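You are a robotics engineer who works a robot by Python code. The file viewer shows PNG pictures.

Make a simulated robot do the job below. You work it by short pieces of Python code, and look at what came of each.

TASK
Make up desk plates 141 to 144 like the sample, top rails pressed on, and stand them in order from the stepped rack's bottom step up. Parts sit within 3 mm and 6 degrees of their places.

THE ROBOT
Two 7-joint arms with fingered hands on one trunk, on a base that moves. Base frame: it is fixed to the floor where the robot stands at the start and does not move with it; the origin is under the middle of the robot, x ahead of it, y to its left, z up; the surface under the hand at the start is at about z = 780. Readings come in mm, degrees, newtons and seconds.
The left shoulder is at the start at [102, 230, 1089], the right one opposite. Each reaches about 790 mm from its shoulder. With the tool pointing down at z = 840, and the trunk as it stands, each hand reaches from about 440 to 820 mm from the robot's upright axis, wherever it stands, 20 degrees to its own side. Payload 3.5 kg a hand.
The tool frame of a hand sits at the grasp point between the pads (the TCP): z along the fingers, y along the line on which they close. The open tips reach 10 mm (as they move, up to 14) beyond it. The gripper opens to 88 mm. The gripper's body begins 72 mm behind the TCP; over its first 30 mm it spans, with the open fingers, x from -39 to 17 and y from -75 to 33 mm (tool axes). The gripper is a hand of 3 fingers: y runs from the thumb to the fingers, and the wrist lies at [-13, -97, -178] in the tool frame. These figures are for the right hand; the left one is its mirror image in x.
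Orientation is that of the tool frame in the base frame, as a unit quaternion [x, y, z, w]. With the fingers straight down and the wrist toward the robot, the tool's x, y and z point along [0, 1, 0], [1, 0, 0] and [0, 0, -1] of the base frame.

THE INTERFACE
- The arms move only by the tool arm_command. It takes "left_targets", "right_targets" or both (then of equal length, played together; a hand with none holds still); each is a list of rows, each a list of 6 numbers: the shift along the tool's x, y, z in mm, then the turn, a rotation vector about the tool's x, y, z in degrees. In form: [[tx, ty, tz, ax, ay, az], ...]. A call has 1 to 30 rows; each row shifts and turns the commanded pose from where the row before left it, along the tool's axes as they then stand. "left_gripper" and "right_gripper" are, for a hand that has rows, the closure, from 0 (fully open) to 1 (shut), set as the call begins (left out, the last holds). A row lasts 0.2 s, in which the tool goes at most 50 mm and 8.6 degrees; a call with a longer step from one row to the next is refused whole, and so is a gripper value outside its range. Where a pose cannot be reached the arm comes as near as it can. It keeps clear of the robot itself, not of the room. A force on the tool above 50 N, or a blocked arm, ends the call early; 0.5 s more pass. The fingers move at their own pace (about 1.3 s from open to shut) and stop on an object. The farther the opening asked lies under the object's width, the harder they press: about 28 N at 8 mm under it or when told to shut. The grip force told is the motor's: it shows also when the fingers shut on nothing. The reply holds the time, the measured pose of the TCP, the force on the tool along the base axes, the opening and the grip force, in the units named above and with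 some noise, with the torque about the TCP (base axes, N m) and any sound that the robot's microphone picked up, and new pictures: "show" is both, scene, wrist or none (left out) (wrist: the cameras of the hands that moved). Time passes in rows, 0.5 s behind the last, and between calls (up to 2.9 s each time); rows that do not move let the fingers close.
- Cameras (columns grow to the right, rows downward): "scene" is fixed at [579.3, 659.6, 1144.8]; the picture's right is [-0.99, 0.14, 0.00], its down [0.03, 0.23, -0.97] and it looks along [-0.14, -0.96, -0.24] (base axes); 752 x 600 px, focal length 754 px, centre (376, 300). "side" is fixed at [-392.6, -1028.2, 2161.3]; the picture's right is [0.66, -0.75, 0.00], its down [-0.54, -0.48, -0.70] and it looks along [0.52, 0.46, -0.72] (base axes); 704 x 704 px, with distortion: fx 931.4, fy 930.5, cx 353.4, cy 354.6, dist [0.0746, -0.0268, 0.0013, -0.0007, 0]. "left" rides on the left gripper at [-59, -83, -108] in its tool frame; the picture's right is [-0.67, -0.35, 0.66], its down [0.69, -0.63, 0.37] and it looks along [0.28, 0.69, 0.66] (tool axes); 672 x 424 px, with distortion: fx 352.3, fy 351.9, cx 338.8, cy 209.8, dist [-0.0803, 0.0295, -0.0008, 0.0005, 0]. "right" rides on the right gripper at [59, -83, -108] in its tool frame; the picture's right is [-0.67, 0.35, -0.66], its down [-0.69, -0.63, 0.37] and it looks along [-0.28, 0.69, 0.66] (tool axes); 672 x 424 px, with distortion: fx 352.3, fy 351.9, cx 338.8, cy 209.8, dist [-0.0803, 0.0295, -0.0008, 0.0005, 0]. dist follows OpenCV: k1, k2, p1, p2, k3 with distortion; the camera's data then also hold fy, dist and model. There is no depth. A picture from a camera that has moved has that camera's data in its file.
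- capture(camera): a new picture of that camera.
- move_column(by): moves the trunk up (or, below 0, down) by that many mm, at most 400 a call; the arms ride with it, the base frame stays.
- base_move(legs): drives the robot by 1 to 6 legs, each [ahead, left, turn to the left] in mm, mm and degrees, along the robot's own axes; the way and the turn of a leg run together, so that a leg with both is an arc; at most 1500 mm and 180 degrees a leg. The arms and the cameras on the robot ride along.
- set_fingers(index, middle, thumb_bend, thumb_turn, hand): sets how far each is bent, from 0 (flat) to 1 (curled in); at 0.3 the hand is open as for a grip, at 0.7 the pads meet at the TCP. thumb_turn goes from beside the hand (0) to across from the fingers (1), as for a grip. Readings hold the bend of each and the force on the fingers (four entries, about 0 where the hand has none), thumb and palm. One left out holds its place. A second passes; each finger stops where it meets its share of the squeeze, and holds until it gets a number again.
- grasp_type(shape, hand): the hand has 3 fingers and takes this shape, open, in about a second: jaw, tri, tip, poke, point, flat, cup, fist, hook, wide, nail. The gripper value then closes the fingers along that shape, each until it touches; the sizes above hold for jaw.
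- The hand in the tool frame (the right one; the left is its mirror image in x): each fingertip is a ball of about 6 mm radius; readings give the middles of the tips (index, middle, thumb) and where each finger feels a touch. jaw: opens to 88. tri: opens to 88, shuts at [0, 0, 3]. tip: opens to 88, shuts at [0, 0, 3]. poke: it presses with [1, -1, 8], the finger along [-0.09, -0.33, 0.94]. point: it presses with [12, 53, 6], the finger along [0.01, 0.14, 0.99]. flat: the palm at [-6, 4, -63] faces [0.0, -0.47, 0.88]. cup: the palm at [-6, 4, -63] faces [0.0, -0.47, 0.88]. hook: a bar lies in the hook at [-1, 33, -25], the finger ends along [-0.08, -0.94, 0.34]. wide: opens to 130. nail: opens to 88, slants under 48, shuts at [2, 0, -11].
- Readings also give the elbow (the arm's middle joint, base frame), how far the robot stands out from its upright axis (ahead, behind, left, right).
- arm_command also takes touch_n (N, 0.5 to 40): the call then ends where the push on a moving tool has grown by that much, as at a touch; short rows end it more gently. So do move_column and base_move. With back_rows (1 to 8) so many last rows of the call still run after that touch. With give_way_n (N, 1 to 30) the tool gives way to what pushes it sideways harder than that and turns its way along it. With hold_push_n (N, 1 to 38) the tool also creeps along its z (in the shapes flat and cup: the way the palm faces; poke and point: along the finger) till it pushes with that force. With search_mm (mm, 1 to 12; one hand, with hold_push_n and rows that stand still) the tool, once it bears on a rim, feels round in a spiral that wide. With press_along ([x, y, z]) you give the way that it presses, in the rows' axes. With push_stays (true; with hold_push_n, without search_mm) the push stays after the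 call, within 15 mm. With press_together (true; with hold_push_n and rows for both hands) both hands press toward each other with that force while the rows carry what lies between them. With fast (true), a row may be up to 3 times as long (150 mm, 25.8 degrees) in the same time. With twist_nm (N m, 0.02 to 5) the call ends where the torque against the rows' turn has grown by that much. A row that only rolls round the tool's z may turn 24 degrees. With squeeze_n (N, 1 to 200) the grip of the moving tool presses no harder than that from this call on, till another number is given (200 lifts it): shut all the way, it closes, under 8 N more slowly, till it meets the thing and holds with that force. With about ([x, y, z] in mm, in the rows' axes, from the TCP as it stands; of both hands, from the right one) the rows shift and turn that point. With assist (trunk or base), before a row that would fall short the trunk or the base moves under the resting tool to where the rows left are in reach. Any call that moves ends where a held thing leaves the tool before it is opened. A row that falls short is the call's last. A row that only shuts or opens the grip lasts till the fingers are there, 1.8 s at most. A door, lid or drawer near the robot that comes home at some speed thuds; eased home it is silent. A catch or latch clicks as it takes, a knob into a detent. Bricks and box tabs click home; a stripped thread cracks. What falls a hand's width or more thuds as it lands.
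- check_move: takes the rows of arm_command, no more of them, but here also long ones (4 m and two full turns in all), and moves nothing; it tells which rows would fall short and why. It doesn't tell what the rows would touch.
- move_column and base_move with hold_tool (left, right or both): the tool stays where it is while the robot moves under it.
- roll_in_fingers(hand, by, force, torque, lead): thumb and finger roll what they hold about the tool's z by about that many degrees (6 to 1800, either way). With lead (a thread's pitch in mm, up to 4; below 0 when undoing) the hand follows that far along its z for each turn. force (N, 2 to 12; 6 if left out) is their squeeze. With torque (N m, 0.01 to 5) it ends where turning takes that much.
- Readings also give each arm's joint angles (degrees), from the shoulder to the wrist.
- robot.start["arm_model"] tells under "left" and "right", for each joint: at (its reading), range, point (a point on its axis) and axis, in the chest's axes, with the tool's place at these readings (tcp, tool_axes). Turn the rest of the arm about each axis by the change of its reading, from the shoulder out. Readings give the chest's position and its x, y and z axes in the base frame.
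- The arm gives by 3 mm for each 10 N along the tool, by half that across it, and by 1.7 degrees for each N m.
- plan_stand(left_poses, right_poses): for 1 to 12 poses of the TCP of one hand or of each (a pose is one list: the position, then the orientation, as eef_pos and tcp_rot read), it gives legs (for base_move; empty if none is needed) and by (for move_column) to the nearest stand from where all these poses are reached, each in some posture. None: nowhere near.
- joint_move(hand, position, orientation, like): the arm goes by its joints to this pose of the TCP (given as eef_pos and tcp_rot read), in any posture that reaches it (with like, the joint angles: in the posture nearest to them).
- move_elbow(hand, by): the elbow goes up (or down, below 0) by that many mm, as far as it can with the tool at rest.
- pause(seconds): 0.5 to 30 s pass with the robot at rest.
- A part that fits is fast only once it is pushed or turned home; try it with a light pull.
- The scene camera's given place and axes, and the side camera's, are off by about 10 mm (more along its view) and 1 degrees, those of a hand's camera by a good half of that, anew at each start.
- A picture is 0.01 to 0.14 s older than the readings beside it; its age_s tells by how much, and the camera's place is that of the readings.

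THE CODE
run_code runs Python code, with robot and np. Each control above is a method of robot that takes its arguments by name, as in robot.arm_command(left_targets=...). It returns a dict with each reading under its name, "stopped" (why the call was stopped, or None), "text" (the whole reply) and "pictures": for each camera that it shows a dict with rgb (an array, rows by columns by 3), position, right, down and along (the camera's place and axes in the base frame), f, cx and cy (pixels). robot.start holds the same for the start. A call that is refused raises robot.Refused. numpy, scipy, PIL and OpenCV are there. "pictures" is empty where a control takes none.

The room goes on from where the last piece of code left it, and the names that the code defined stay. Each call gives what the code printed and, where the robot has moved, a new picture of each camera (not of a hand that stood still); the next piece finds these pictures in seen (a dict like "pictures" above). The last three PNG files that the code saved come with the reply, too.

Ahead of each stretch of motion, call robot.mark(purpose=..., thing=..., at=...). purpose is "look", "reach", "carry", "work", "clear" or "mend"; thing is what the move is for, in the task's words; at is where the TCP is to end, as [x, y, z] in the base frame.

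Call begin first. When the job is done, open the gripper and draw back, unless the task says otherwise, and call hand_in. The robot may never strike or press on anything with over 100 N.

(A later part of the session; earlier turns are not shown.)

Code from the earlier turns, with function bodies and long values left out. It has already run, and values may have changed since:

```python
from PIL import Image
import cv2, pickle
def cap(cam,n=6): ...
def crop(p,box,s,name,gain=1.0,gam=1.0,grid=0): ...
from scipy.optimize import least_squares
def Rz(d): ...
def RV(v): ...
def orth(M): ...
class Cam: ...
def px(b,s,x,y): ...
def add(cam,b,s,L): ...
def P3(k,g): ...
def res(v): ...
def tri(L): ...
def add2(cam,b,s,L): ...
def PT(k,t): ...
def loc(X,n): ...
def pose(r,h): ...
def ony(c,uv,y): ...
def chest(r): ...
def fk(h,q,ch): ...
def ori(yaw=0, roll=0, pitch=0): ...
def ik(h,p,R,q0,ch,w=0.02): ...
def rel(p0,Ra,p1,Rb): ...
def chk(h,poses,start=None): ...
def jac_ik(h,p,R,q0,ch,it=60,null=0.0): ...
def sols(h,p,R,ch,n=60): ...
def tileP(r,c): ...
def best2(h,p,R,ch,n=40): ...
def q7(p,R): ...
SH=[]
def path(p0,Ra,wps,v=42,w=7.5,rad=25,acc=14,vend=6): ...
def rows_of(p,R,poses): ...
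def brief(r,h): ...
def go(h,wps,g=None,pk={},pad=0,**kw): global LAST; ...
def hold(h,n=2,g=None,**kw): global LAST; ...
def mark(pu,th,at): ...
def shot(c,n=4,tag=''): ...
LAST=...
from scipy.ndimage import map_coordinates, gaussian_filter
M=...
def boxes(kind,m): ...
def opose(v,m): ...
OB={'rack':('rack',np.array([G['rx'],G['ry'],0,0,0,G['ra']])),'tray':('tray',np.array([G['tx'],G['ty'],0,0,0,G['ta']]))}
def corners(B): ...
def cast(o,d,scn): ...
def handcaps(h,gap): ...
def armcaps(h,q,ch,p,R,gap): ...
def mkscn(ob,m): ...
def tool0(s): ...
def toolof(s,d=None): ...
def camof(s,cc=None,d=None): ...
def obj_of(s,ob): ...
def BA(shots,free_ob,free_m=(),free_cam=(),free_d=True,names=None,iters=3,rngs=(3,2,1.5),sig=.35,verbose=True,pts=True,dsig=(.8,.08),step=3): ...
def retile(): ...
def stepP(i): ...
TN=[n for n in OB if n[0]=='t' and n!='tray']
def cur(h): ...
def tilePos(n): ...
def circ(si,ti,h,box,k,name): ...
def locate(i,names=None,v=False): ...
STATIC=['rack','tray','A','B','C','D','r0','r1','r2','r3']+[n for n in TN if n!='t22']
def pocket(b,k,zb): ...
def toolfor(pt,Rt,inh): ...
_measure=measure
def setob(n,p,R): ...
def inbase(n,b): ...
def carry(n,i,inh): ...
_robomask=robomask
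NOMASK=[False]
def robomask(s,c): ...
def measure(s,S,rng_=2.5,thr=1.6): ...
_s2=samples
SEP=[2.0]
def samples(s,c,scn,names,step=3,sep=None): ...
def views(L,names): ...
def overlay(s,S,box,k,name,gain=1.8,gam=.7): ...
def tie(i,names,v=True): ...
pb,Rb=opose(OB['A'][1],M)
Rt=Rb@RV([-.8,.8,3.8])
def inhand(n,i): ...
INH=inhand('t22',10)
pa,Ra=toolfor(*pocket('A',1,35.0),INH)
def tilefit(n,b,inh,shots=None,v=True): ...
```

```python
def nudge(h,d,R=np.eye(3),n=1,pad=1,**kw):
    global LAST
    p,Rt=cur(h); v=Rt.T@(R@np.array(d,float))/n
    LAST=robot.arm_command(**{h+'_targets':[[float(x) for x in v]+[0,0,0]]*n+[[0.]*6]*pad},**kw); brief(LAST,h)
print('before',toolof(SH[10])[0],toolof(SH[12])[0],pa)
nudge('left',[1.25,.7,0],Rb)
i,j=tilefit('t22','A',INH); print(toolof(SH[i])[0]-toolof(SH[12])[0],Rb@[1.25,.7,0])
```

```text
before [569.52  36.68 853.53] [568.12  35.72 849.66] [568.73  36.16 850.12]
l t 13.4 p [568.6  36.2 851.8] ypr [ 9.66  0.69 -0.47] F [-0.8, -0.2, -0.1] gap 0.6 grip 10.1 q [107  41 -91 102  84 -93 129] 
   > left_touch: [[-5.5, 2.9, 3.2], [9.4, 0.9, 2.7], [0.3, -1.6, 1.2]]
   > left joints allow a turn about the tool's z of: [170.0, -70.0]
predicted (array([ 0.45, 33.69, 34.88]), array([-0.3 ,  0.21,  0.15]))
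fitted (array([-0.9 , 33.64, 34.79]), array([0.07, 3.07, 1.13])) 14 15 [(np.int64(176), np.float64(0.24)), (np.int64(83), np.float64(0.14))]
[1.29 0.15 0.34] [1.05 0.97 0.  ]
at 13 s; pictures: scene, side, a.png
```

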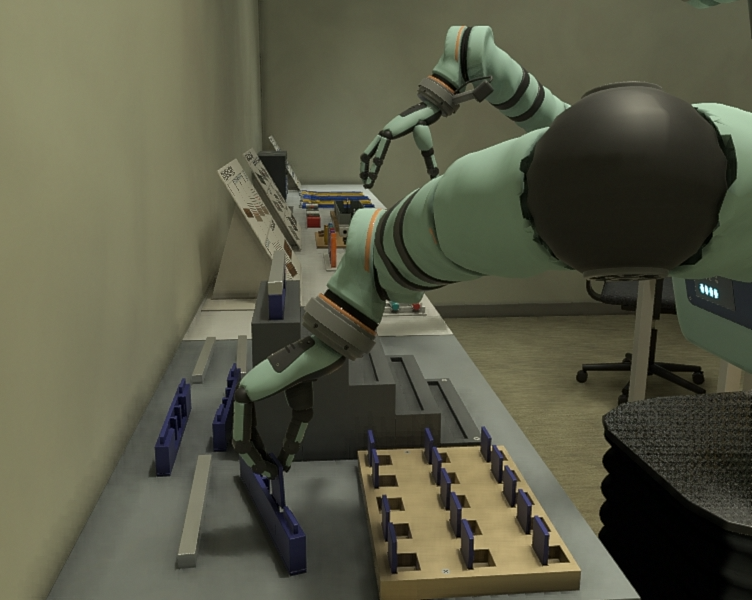

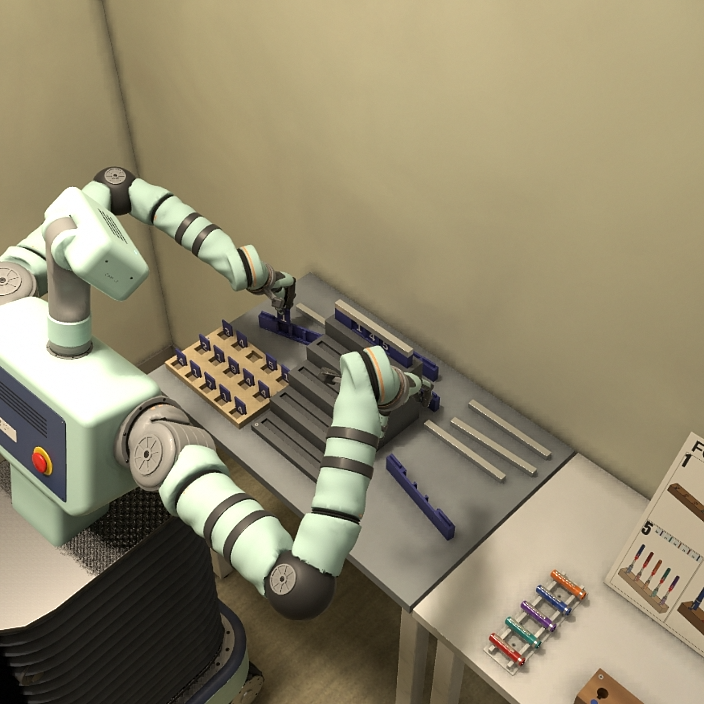

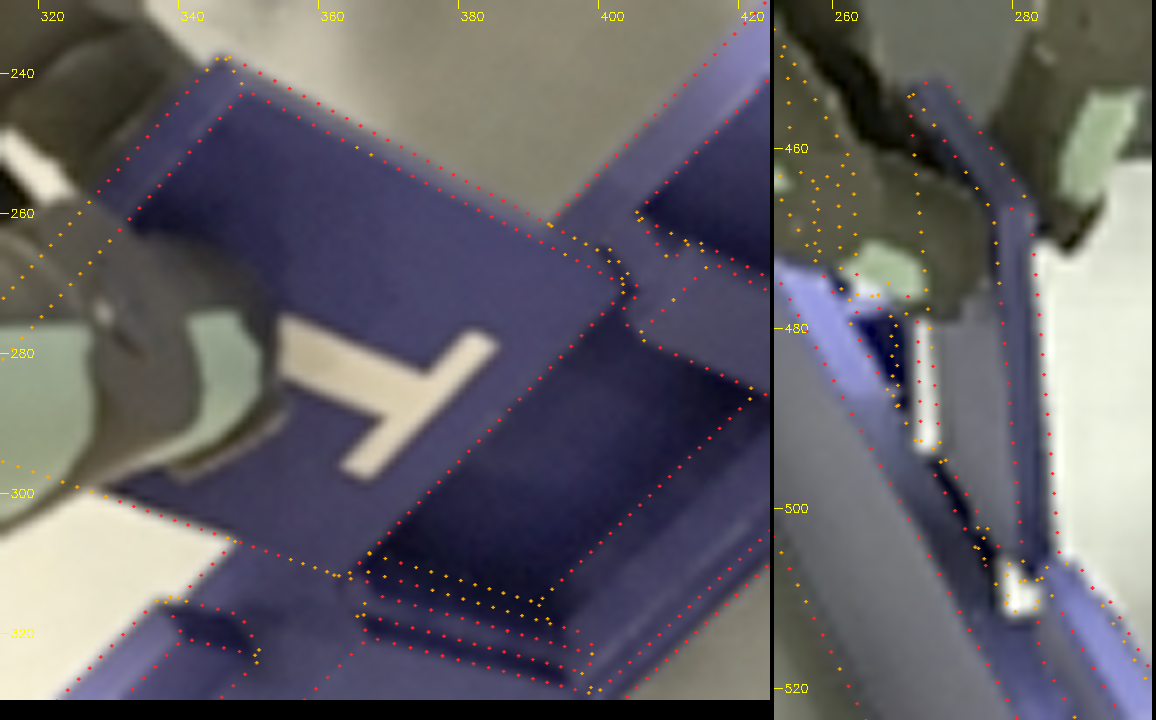

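```python
INH=inhand('t22',14)
def flow(a,b,box):
    A=cv2.cvtColor(SH[a]['rgb'].astype(np.float32),cv2.COLOR_RGB2GRAY); B=cv2.cvtColor(SH[b]['rgb'].astype(np.float32),cv2.COLOR_RGB2GRAY)
    W_=np.array([[1,0,box[0]],[0,1,box[1]]],np.float32)
    _,W_=cv2.findTransformECC(A[box[1]:box[3],box[0]:box[2]],B,W_,cv2.MOTION_TRANSLATION,(3,100,1e-6),None,1); return W_[:,2]-box[:2]
def flows(a,b): print(a,b,'digit',flow(a,b,(358,272,389,298)),'thumb',flow(a,b,(305,268,350,296)),'finger',flow(a,b,(300,222,335,256)),'palm',flow(a,b,(120,150,220,260)),'base',flow(a,b,(440,190,540,250)) if a>=12 else '')
flows(8,10); flows(10,12); flows(12,14)
k=14
for n in range(2):
    LAST=robot.pause(seconds=1); i=shot('left'); flows(k,i); k=i; print(LAST['left_force'],LAST['left_finger forces'],LAST['left_bend'])
```

```text
8 10 digit [0.83 1.09] thumb [-0.12 -0.5 ] finger [-0.12  0.07] palm [ 0.52 -0.18] base 
10 12 digit [0.18 0.09] thumb [-0.4   0.28] finger [0.46 0.14] palm [-0.05  0.07] base 
12 14 digit [0.64 0.61] thumb [ 0.12 -0.82] finger [ 0.6  -0.93] palm [-0.   -0.08] base [1.73 2.08]
14 16 digit [0.08 0.02] thumb [ 0.01 -0.05] finger [ 0.05 -0.04] palm [-0.01 -0.01] base [-0.01 -0.11]
[-0.2, 0.9, -0.2] [4.5, 4.0, 0.1, 0.0, 8.5, 0.0] [0.7, 0.7, 0.69, 1.0]
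16 17 digit [0. 0.] thumb [-0.01  0.  ] finger [0.01 0.01] palm [-0. -0.] base [0.02 0.01]
[0.5, -0.1, -0.1] [4.6, 4.0, 0.0, 0.0, 8.6, 0.1] [0.7, 0.7, 0.69, 1.0]
at 15 s; pictures: scene, side
```

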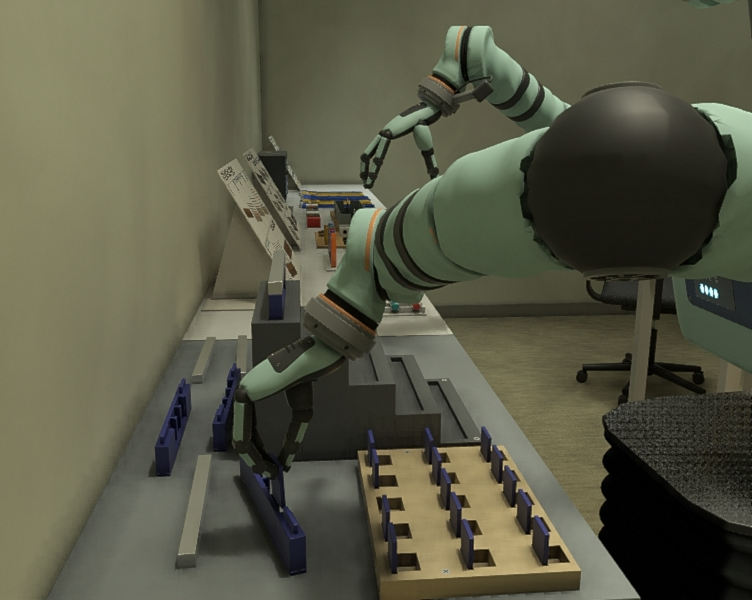

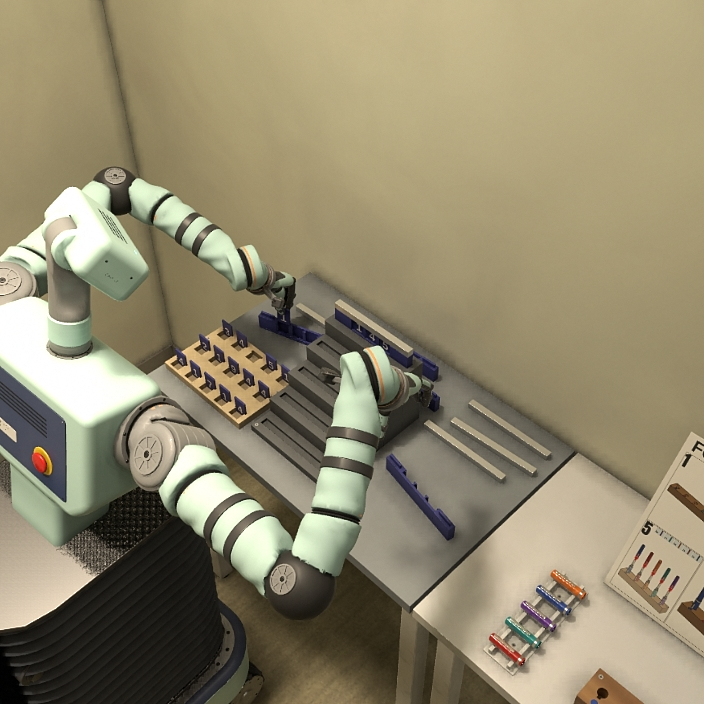

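```python
j=shot('scene'); i,j=tilefit('t22','A',INH,(17,j),v=False); INH=inhand('t22',i)
pa,Ra=toolfor(*pocket('A',1,35.3),INH)
go('left',[(pa,Ra)],pk=dict(v=8,w=1.5,vend=4),pad=1)
i,j=tilefit('t22','A',INH); flows(17,i)
```

```text
predicted (array([-0.96, 33.65, 34.81]), array([0.08, 3.06, 1.14]))
fitted (array([-0.97, 33.56, 34.77]), array([-0.02,  3.05,  1.31])) 17 18 [(np.int64(183), np.float64(0.22)), (np.int64(84), np.float64(0.17))]
l t 16.3 p [568.6  38.5 851.1] ypr [ 8.47  1.12 -3.58] F [-0.3, 0.2, 0.1] gap 0.6 grip 10.2 q [107  41 -92 104  81 -94 131] 
   > left_touch: [[-4.6, 3.5, 2.3], [9.3, 1.2, 2.6], [-0.9, -2.0, 2.0]]
   > left joints allow a turn about the tool's z of: [180.0, -60.0]
predicted (array([ 0.18, 35.06, 34.93]), array([ 0.14, -0.1 ,  0.07]))
fitted (array([-0.02, 35.31, 34.92]), array([0.52, 0.41, 0.16])) 19 20 [(np.int64(191), np.float64(0.17)), (np.int64(82), np.float64(0.12))]
17 19 digit [0.07 0.17] thumb [-0.02 -0.02] finger [-0.   -0.05] palm [-0.14  0.05] base [ 3.99 -1.01]
at 16 s; pictures: scene, left, side, a.png
```

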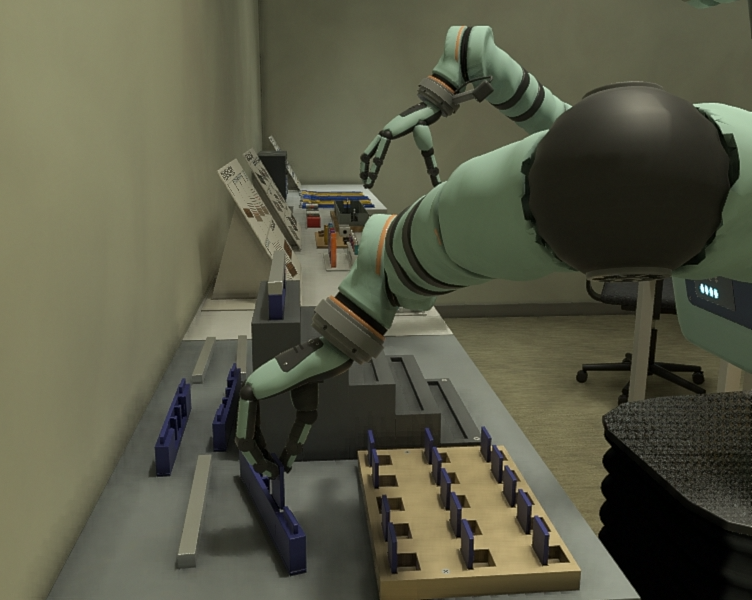

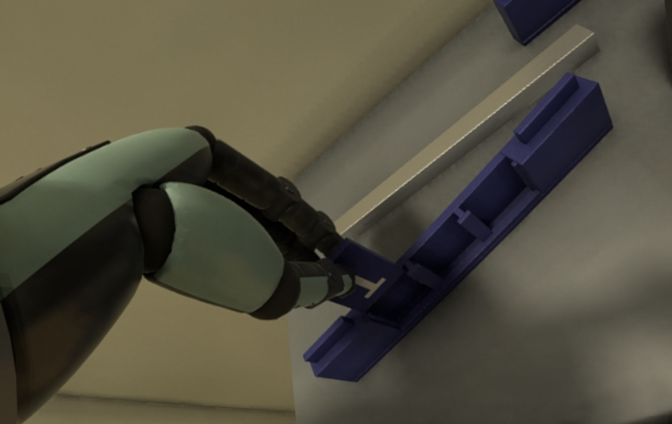

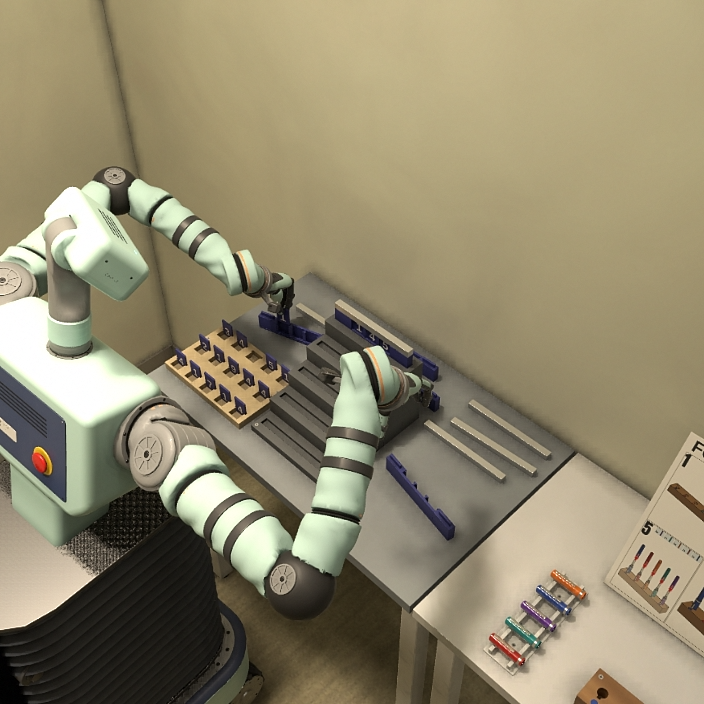

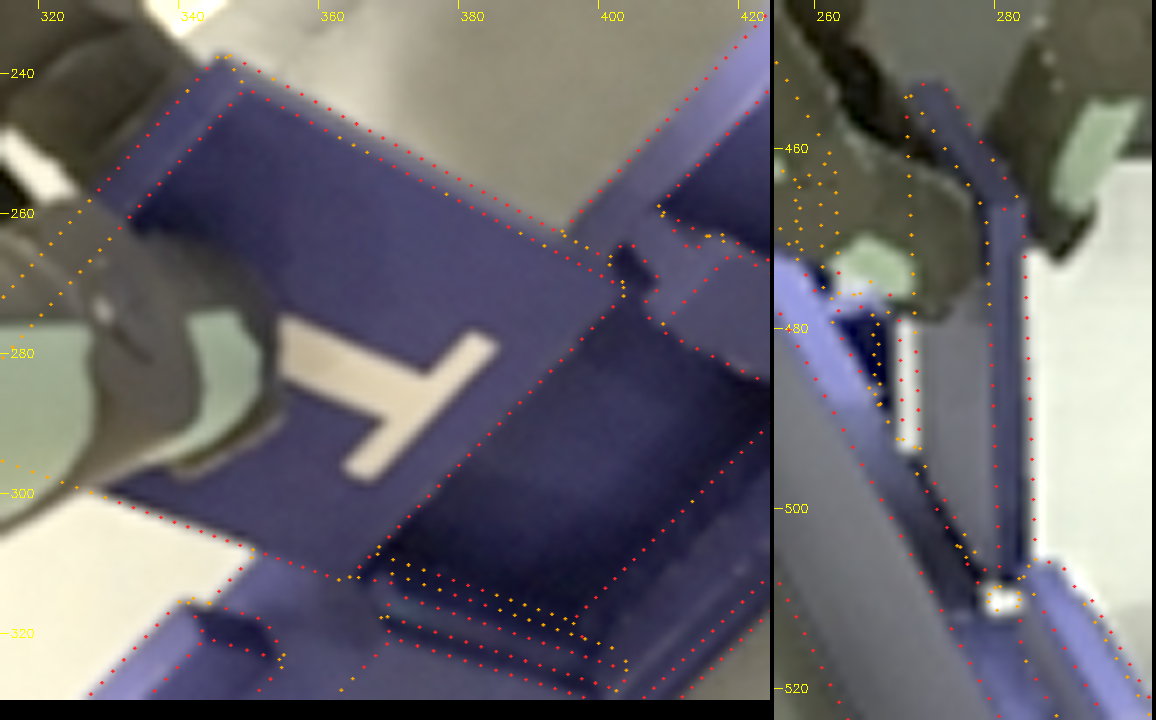

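```python
def steps(h,offs,R,**kw):
    """rows through offsets (in the frame R) from the present pose"""
    global LAST
    p,Rt=cur(h); o=np.diff(np.vstack([[0,0,0],offs]),axis=0)@R.T@Rt
    LAST=robot.arm_command(**{h+'_targets':[[float(x) for x in v]+[0,0,0] for v in o]},**kw); brief(LAST,h)
INH=inhand('t22',i)
steps('left',[[0,-.85,-z] for z in (0.2,1.2,3,6,10,15,20,24,25.9)],Rb,touch_n=2.5)
i,j=tilefit('t22','A',INH)
```

```text
l t 18.5 p [567.6  37.1 825.9] ypr [ 8.47  1.12 -3.58] F [0.7, 0.4, -0.3] gap 0.6 grip 9.8 q [104  40 -93 103  77 -93 132] 
   > left_touch: [[-5.0, 1.9, 3.0], [8.4, 1.4, 2.7], [-0.1, -1.4, 1.6]]
   > left joints allow a turn about the tool's z of: [190.0, -40.0]
predicted (array([ 0.13, 34.79,  9.21]), array([0.55, 0.42, 0.2 ]))
fitted (array([ 0.08, 34.93,  9.21]), array([0.86, 0.61, 0.72])) 21 22 [(np.int64(108), np.float64(0.16)), (np.int64(34), np.float64(0.25))]
at 18 s; pictures: scene, left, side, a.png
```

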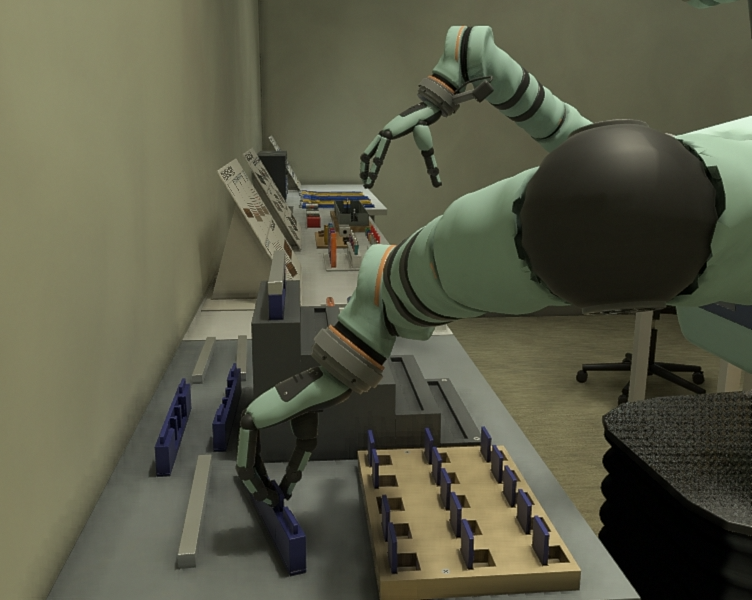

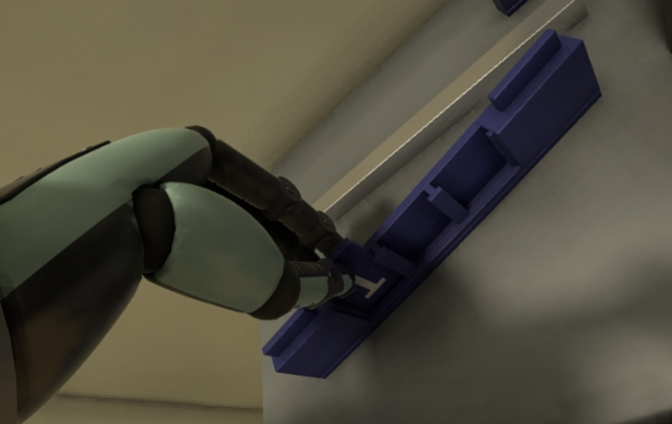

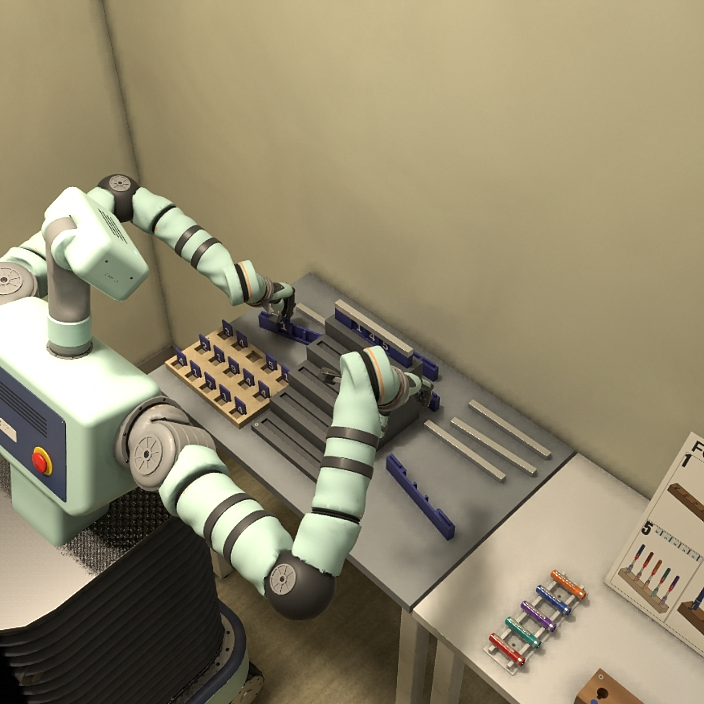

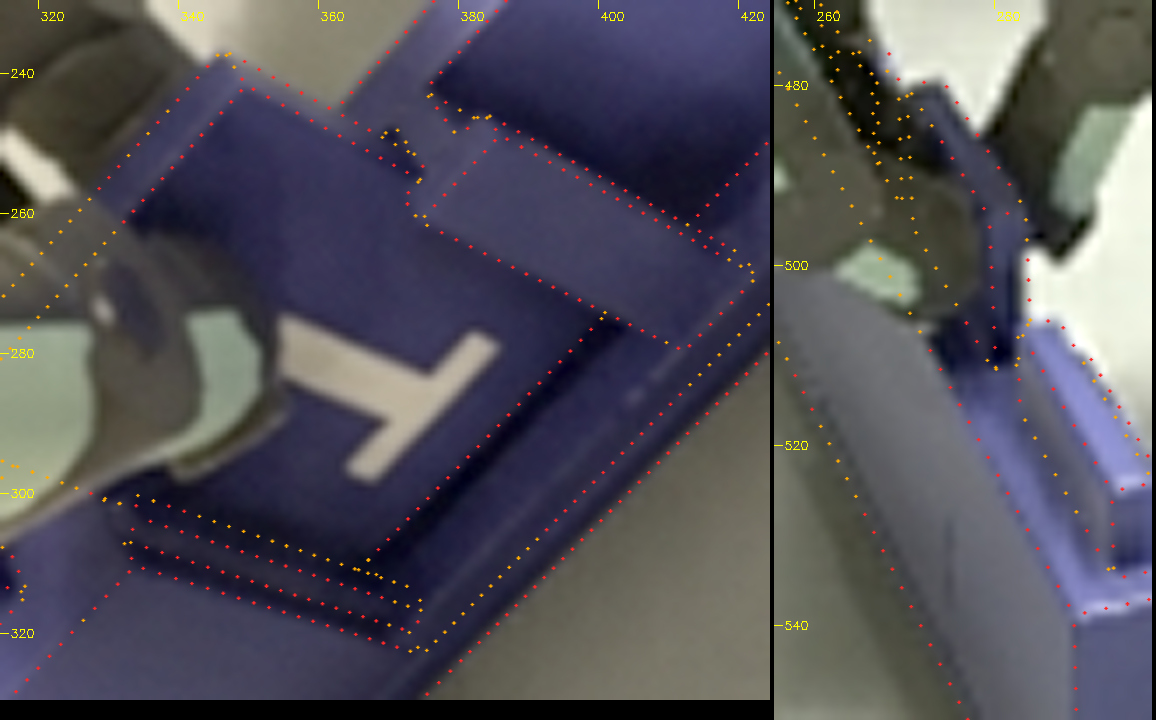

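```python
def retire(n,b,k):
    setob(n,*pocket(b,k,M['fz']))
def release_and_reach(nxt,label,yawoff=-4.3):
    p,R=cur('left'); mark('clear','digit tile',p+[0,0,25])
    steps('left',[[0,0,.5],[0,0,1]],np.eye(3),left_gripper=0.76)
    p,R=cur('left'); t=tilePos(nxt); Rg=ori(OB['tray'][1][5]+yawoff)
    mark('reach',label,t+[0,0,-1.5])
    go('left',[(p+[0,0,32],R),(t+[6,0,42],Rg),(t+[0,0,22],Rg)],pk=dict(v=34,acc=10,rad=14,vend=5))
    i=shot('left'); locate(i); print('at',toolof(SH[i])[0]-t); return i
retire('t22','A',1)
i=release_and_reach('t23','digit tile 4'); j=shot('scene')
views([(i,(290,200,470,380),4),(j,(235,430,315,580),5)],['t22','A','t23','tray'])
```

```text
l t 20.1 p [568.5  36.2 826.7] ypr [ 8.47  1.12 -3.58] F [-0.2, 0.6, -0.5] gap 20.5 grip 0.0 q [104  40 -93 103  78 -93 132] 
   > left joints allow a turn about the tool's z of: [190.0, -40.0]
l t 22.0 p [476.7  70.3 846.5] ypr [-7.54 -0.08 -0.09] F [-0.5, -0.1, -0.5] gap 20.5 grip 0.0 q [102  55 -90 128  74 -89 124] 
   > left joints allow a turn about the tool's z of: [160.0, -40.0]
at [-0.74  0.12 21.06]
at 22 s; pictures: scene, left, side, a.png
```

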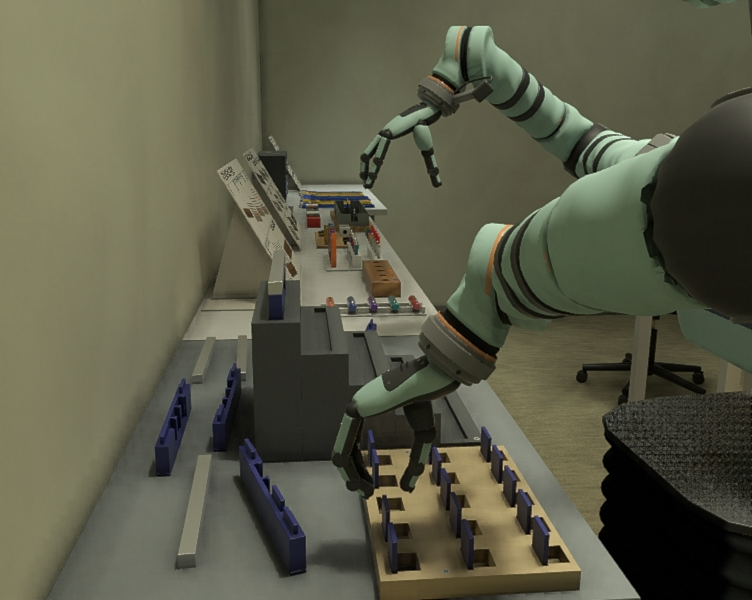

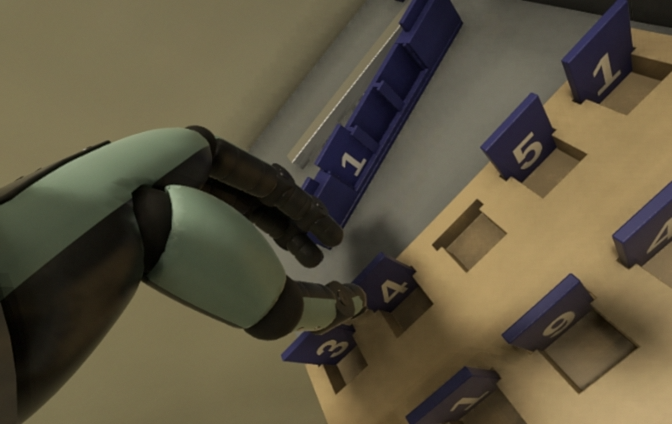

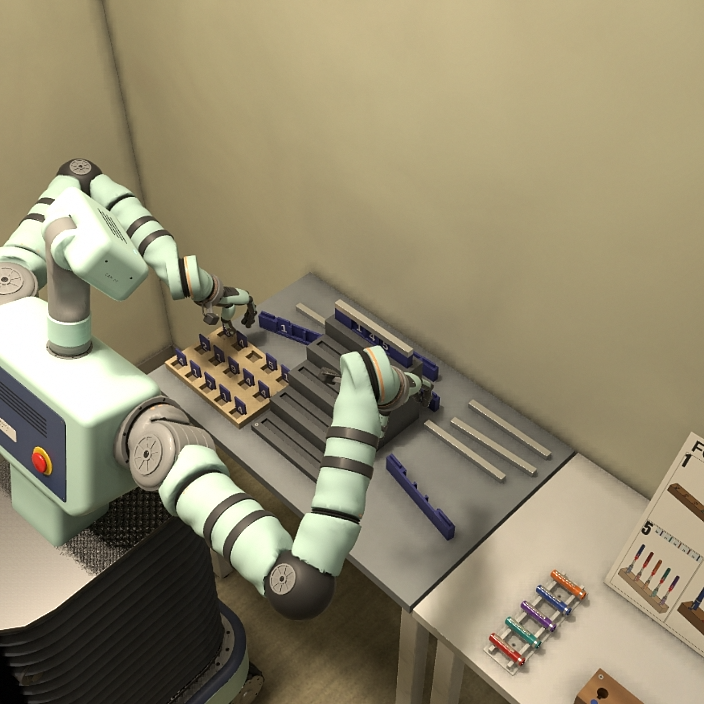

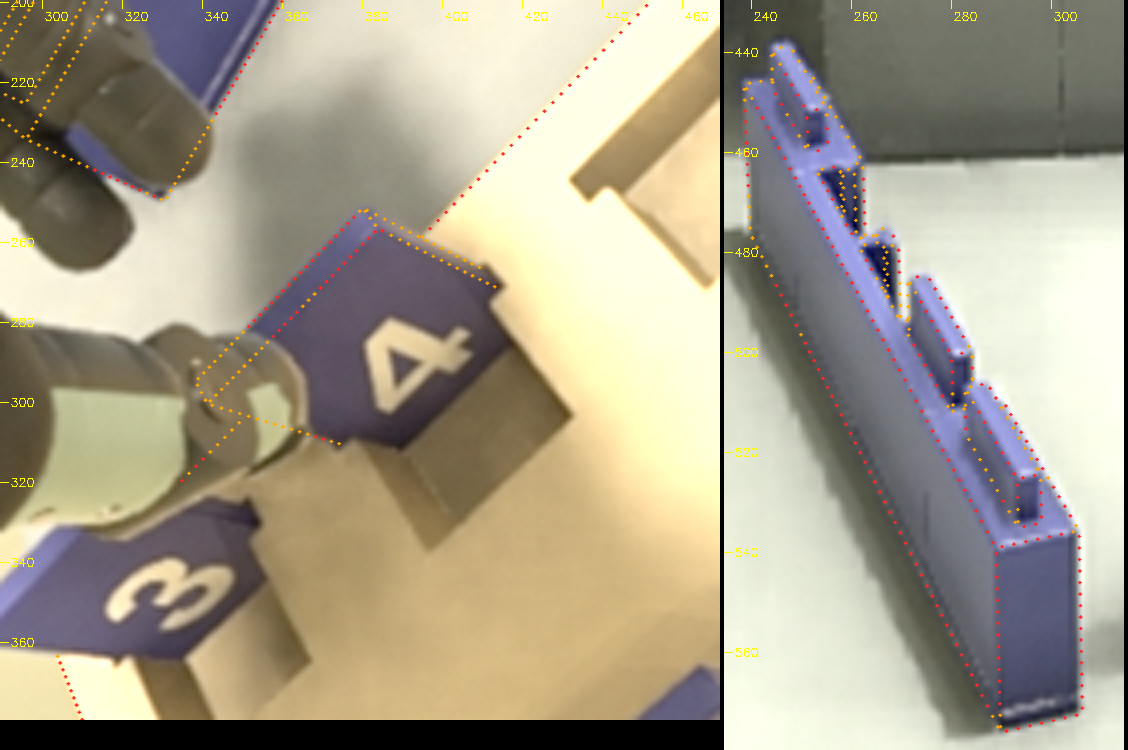

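```python
def pick_tile(n,label,b,k,yawoff=-4.3,sq=15,lift=50,pitch=0):
    global INH
    t=tilePos(n); Rg=ori(OB['tray'][1][5]+yawoff,0,pitch)
    go('left',[(t+[0,0,-1.0]+Rg@[-1.0,0.4,0],Rg)],pk=dict(v=15,vend=4))
    hold('left',1,g=1.0,squeeze_n=sq)
    if n in STATIC: STATIC.remove(n)
    i=shot('left',2); locate(i); INH=inhand(n,i); print('in hand',INH[0],LAST['left_finger forces'])
    if min(LAST['left_finger forces'][4],sum(LAST['left_finger forces'][:2]))<3: print('weak grip'); return
    p,R=cur('left'); pa,Ra=toolfor(*pocket(b,k,45),INH)
    mark('carry',label,pa-[0,0,36])
    top=max(p[2]+lift,pa[2]+14)
    go('left',[(p+[0,0,26],R),([p[0],p[1],top+2],R),([pa[0],pa[1],top+2],Ra),(pa,Ra)],pk=dict(v=32,acc=9,rad=11,vend=4),pad=1)
    i,j=tilefit(n,b,INH); INH=inhand(n,i); return i,j
i,j=pick_tile('t23','digit tile 4','A',0)
```

```text
l t 22.9 p [478.5  71.8 824. ] ypr [-7.54 -0.08 -0.09] F [0.6, -0.4, 0.0] gap 20.5 grip 0.0 q [ 99  54 -91 127  70 -89 125] 
   > left joints allow a turn about the tool's z of: [50.0, -40.0]
l t 24.2 p [478.7  71.8 824. ] ypr [-7.54 -0.08 -0.09] F [0.3, -0.8, -0.2] gap 0.8 grip 15.0 q [ 99  54 -91 127  70 -89 125] 
   > left_mean force: [-0.08, 0.02, -0.06]
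   > left_touch: [[-4.5, 0.9, 3.7], [9.3, 0.5, 2.9], [0.5, -2.3, 1.8]]
   > right_mean force: [-0.08, -0.22, 0.08]
   > left joints allow a turn about the tool's z of: [50.0, -40.0]
in hand [-0.17 -0.44 -0.96] [7.6, 3.4, 0.1, 0.0, 10.5, 0.0]
l t 26.6 p [577.6   4.9 863.1] ypr [ 9.24  0.24 -0.1 ] F [-0.5, -0.1, 0.7] gap 0.2 grip 14.8 q [108  36 -89  96  87 -94 127] 
   > left_touch: [[-6.0, 1.2, 2.9], [9.3, 0.1, 3.6], [-0.7, -3.2, 1.8]]
   > left joints allow a turn about the tool's z of: [150.0, -60.0]
predicted (array([ 1.9 ,  0.13, 44.78]), array([ 0.28, -0.19,  0.35]))
fitted (array([-2.04, -0.21, 45.65]), array([ 0.39,  5.19, -2.69])) 26 27 [(np.int64(190), np.float64(0.24)), (np.int64(65), np.float64(0.2))]
at 27 s; pictures: scene, left, side, a.png
```

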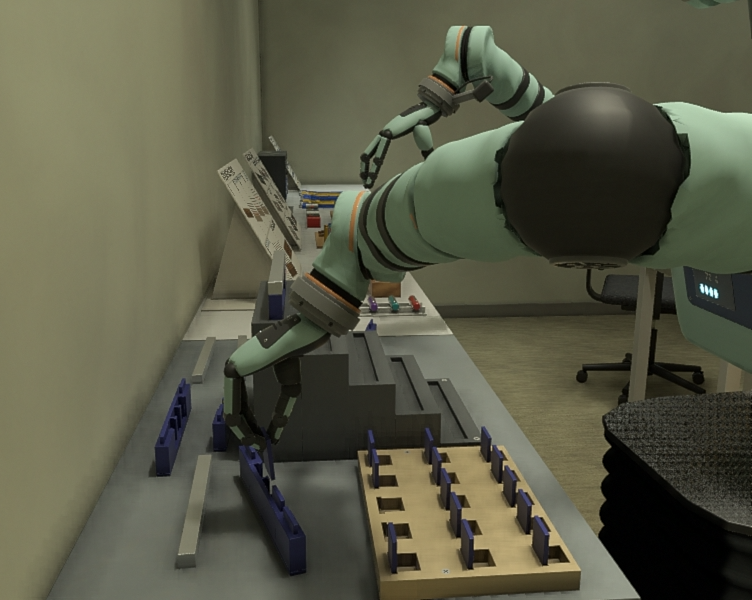

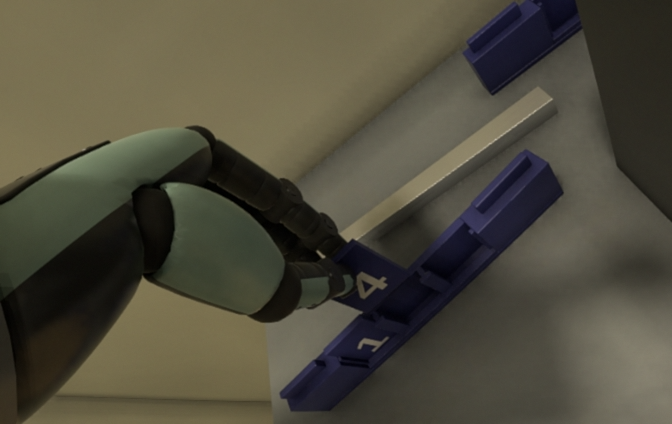

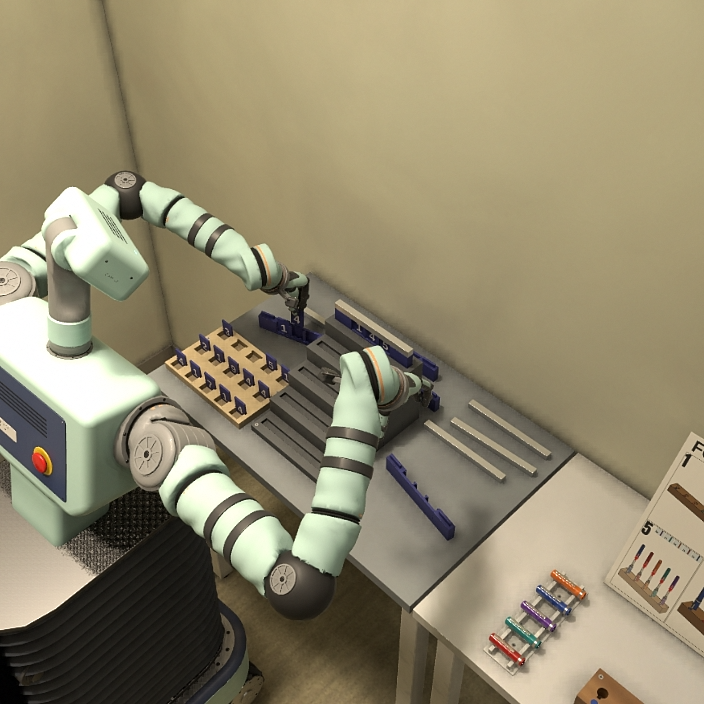

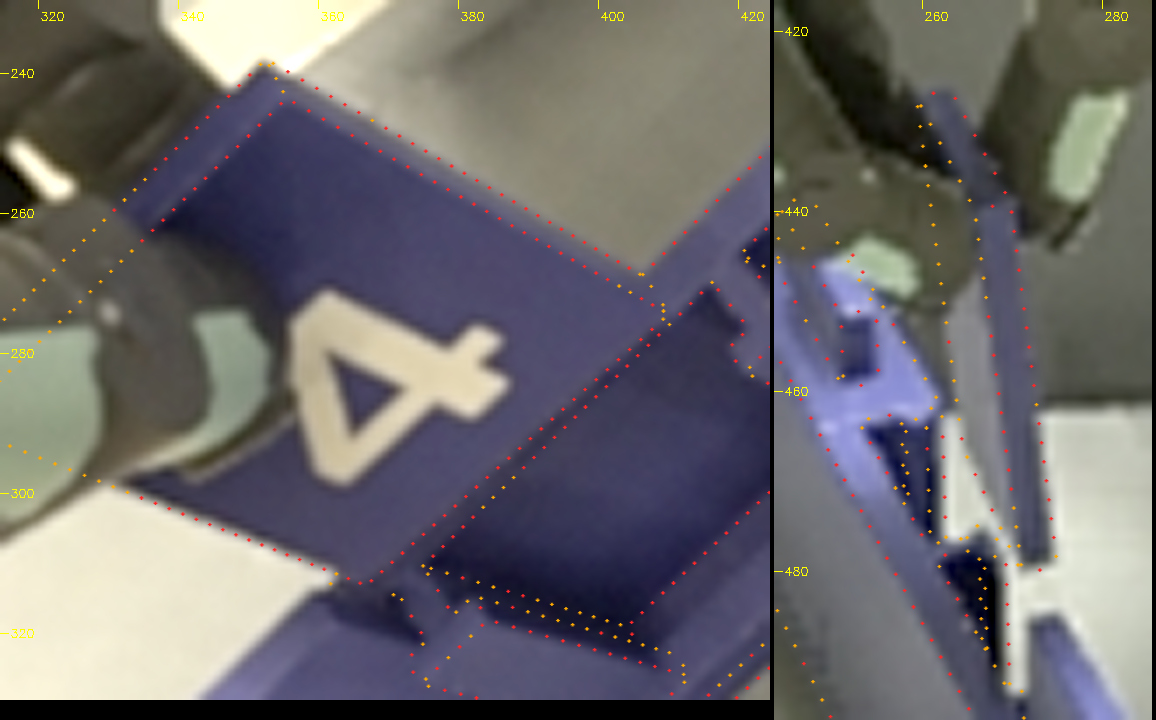

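```python
def to_mouth(n,b,k,z=35.6,v=True):
    global INH
    z0=inbase(n,b)[0][2]
    p1,Ra=toolfor(*pocket(b,k,z+.62*(z0-z)),INH); pa,Ra=toolfor(*pocket(b,k,z),INH)
    go('left',[(p1,Ra),(pa,Ra)],pk=dict(v=6,w=3,vend=2.5,rad=1),pad=1)
    i,j=tilefit(n,b,INH,v=v); INH=inhand(n,i); return i,j
def insert(n,b,k,zend=9.5,gain=1.0,v=False):
    global INH
    d,a=inbase(n,b); Rb=opose(OB[b][1],M)[1]; ex,ey=-gain*d[0],gain*(k*M['pp']-d[1]); L=d[2]-zend
    steps('left',[[ex,ey,-z] for z in (0.3,1.3,3,6,10,15,20,L-2,L)],Rb,touch_n=2.5)
    return tilefit(n,b,INH,v=v)
i,j=to_mouth('t23','A',0)
```

```text
l t 27.9 p [575.3   4.2 852.5] ypr [11.85 -0.12 -5.12] F [-0.4, -0.3, -0.3] gap 0.2 grip 14.8 q [108  34 -93  98  82 -96 136] 
   > left_touch: [[-5.7, 1.3, 3.5], [9.2, 0.0, 2.5], [-1.5, -3.5, 1.0]]
   > left joints allow a turn about the tool's z of: [170.0, -50.0]
predicted (array([-0.24, -0.38, 35.85]), array([-0.1 ,  0.21, -0.01]))
fitted (array([-0.28, -0.35, 35.64]), array([-0.01,  0.6 ,  0.65])) 28 29 [(np.int64(195), np.float64(0.21)), (np.int64(74), np.float64(0.12))]
at 28 s; pictures: scene, left, side, a.png
```

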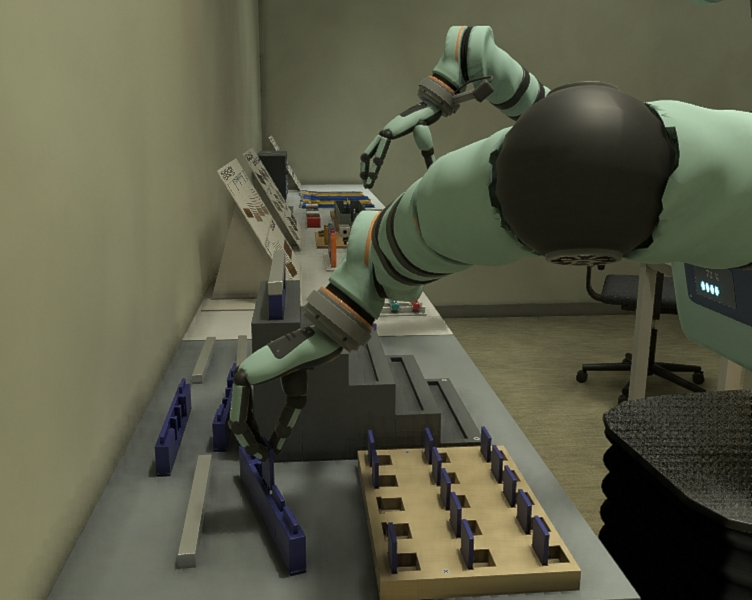

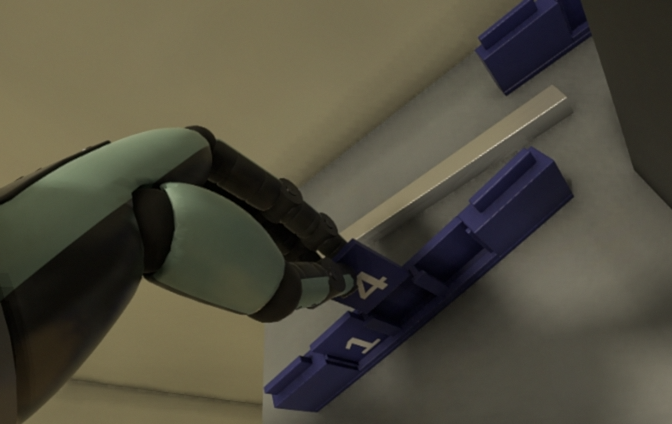

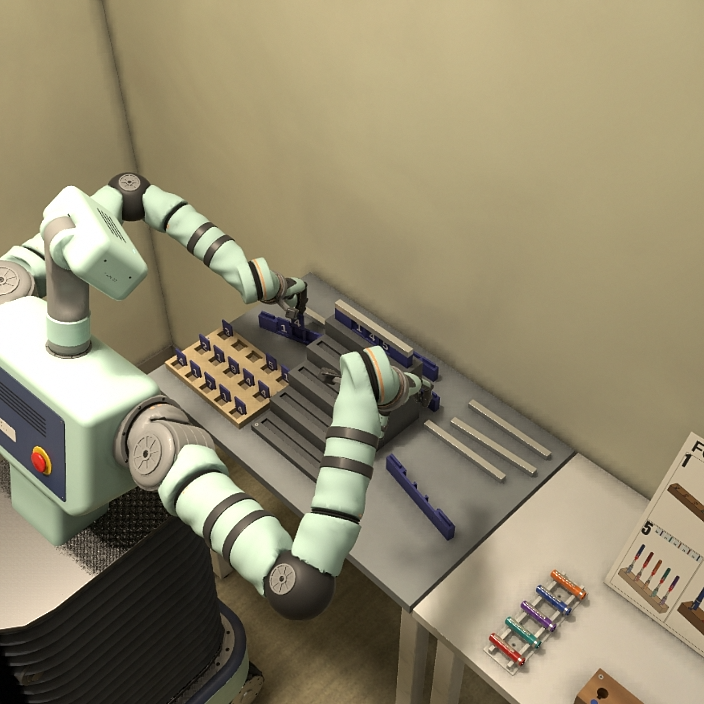

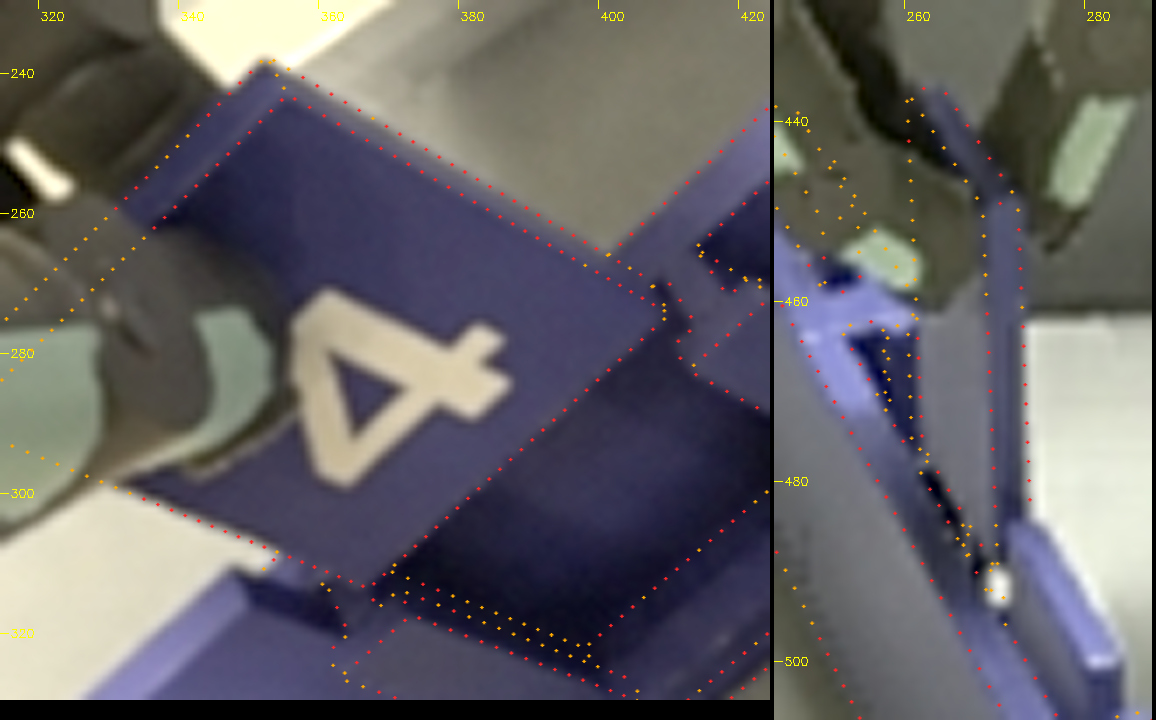

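```python
def finish_tile(n,b,k):
    i,j=insert(n,b,k); d,a=inbase(n,b)
    ok=(not LAST['stopped']) and d[2]<12.5 and abs(a[1])<3 and abs(d[0])<1.2
    print('OK' if ok else 'NOT IN')
    if ok: retire(n,b,k)
    else: views([(i,(300,220,440,340),6),(j,(235,420,345,580),5)],[n,b])
    return ok
if finish_tile('t23','A',0):
    i=release_and_reach('t20','digit tile 1',-2.5); j=shot('scene')
    views([(i,(290,200,470,380),4),(j,(235,430,315,580),5)],['t22','t23','A','t20','tray'])
```

```text
l t 29.4 p [575.5   5.5 851.7] ypr [11.85 -0.12 -5.12] F [0.3, -1.0, 0.4] gap 0.0 grip 15.3 q [108  34 -93  98  82 -96 136] STOP:stopped in row 5 (left hand): the force on the tool changed by as much as was asked; the commanded pose now lies on the row's line, as far along as the tool got
   > left_touch: [[-8.6, -0.9, 2.8], [9.8, 0.8, 3.3], [-1.9, -3.4, 2.6]]
   > left joints allow a turn about the tool's z of: [170.0, -50.0]
   > stopped in row 5 (left hand): the force on the tool changed by as much as was asked; the commanded pose now lies on the row's line, as far along as the tool got
predicted (array([ 0.04,  0.08, 33.08]), array([-0.1 ,  0.49,  0.64]))
fitted (array([-1.76, -3.2 , 33.16]), array([-2.99,  1.03, -8.1 ])) 30 31 [(np.int64(188), np.float64(0.18)), (np.int64(48), np.float64(0.16))]
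NOT IN
at 29 s; pictures: scene, side, a.png
```

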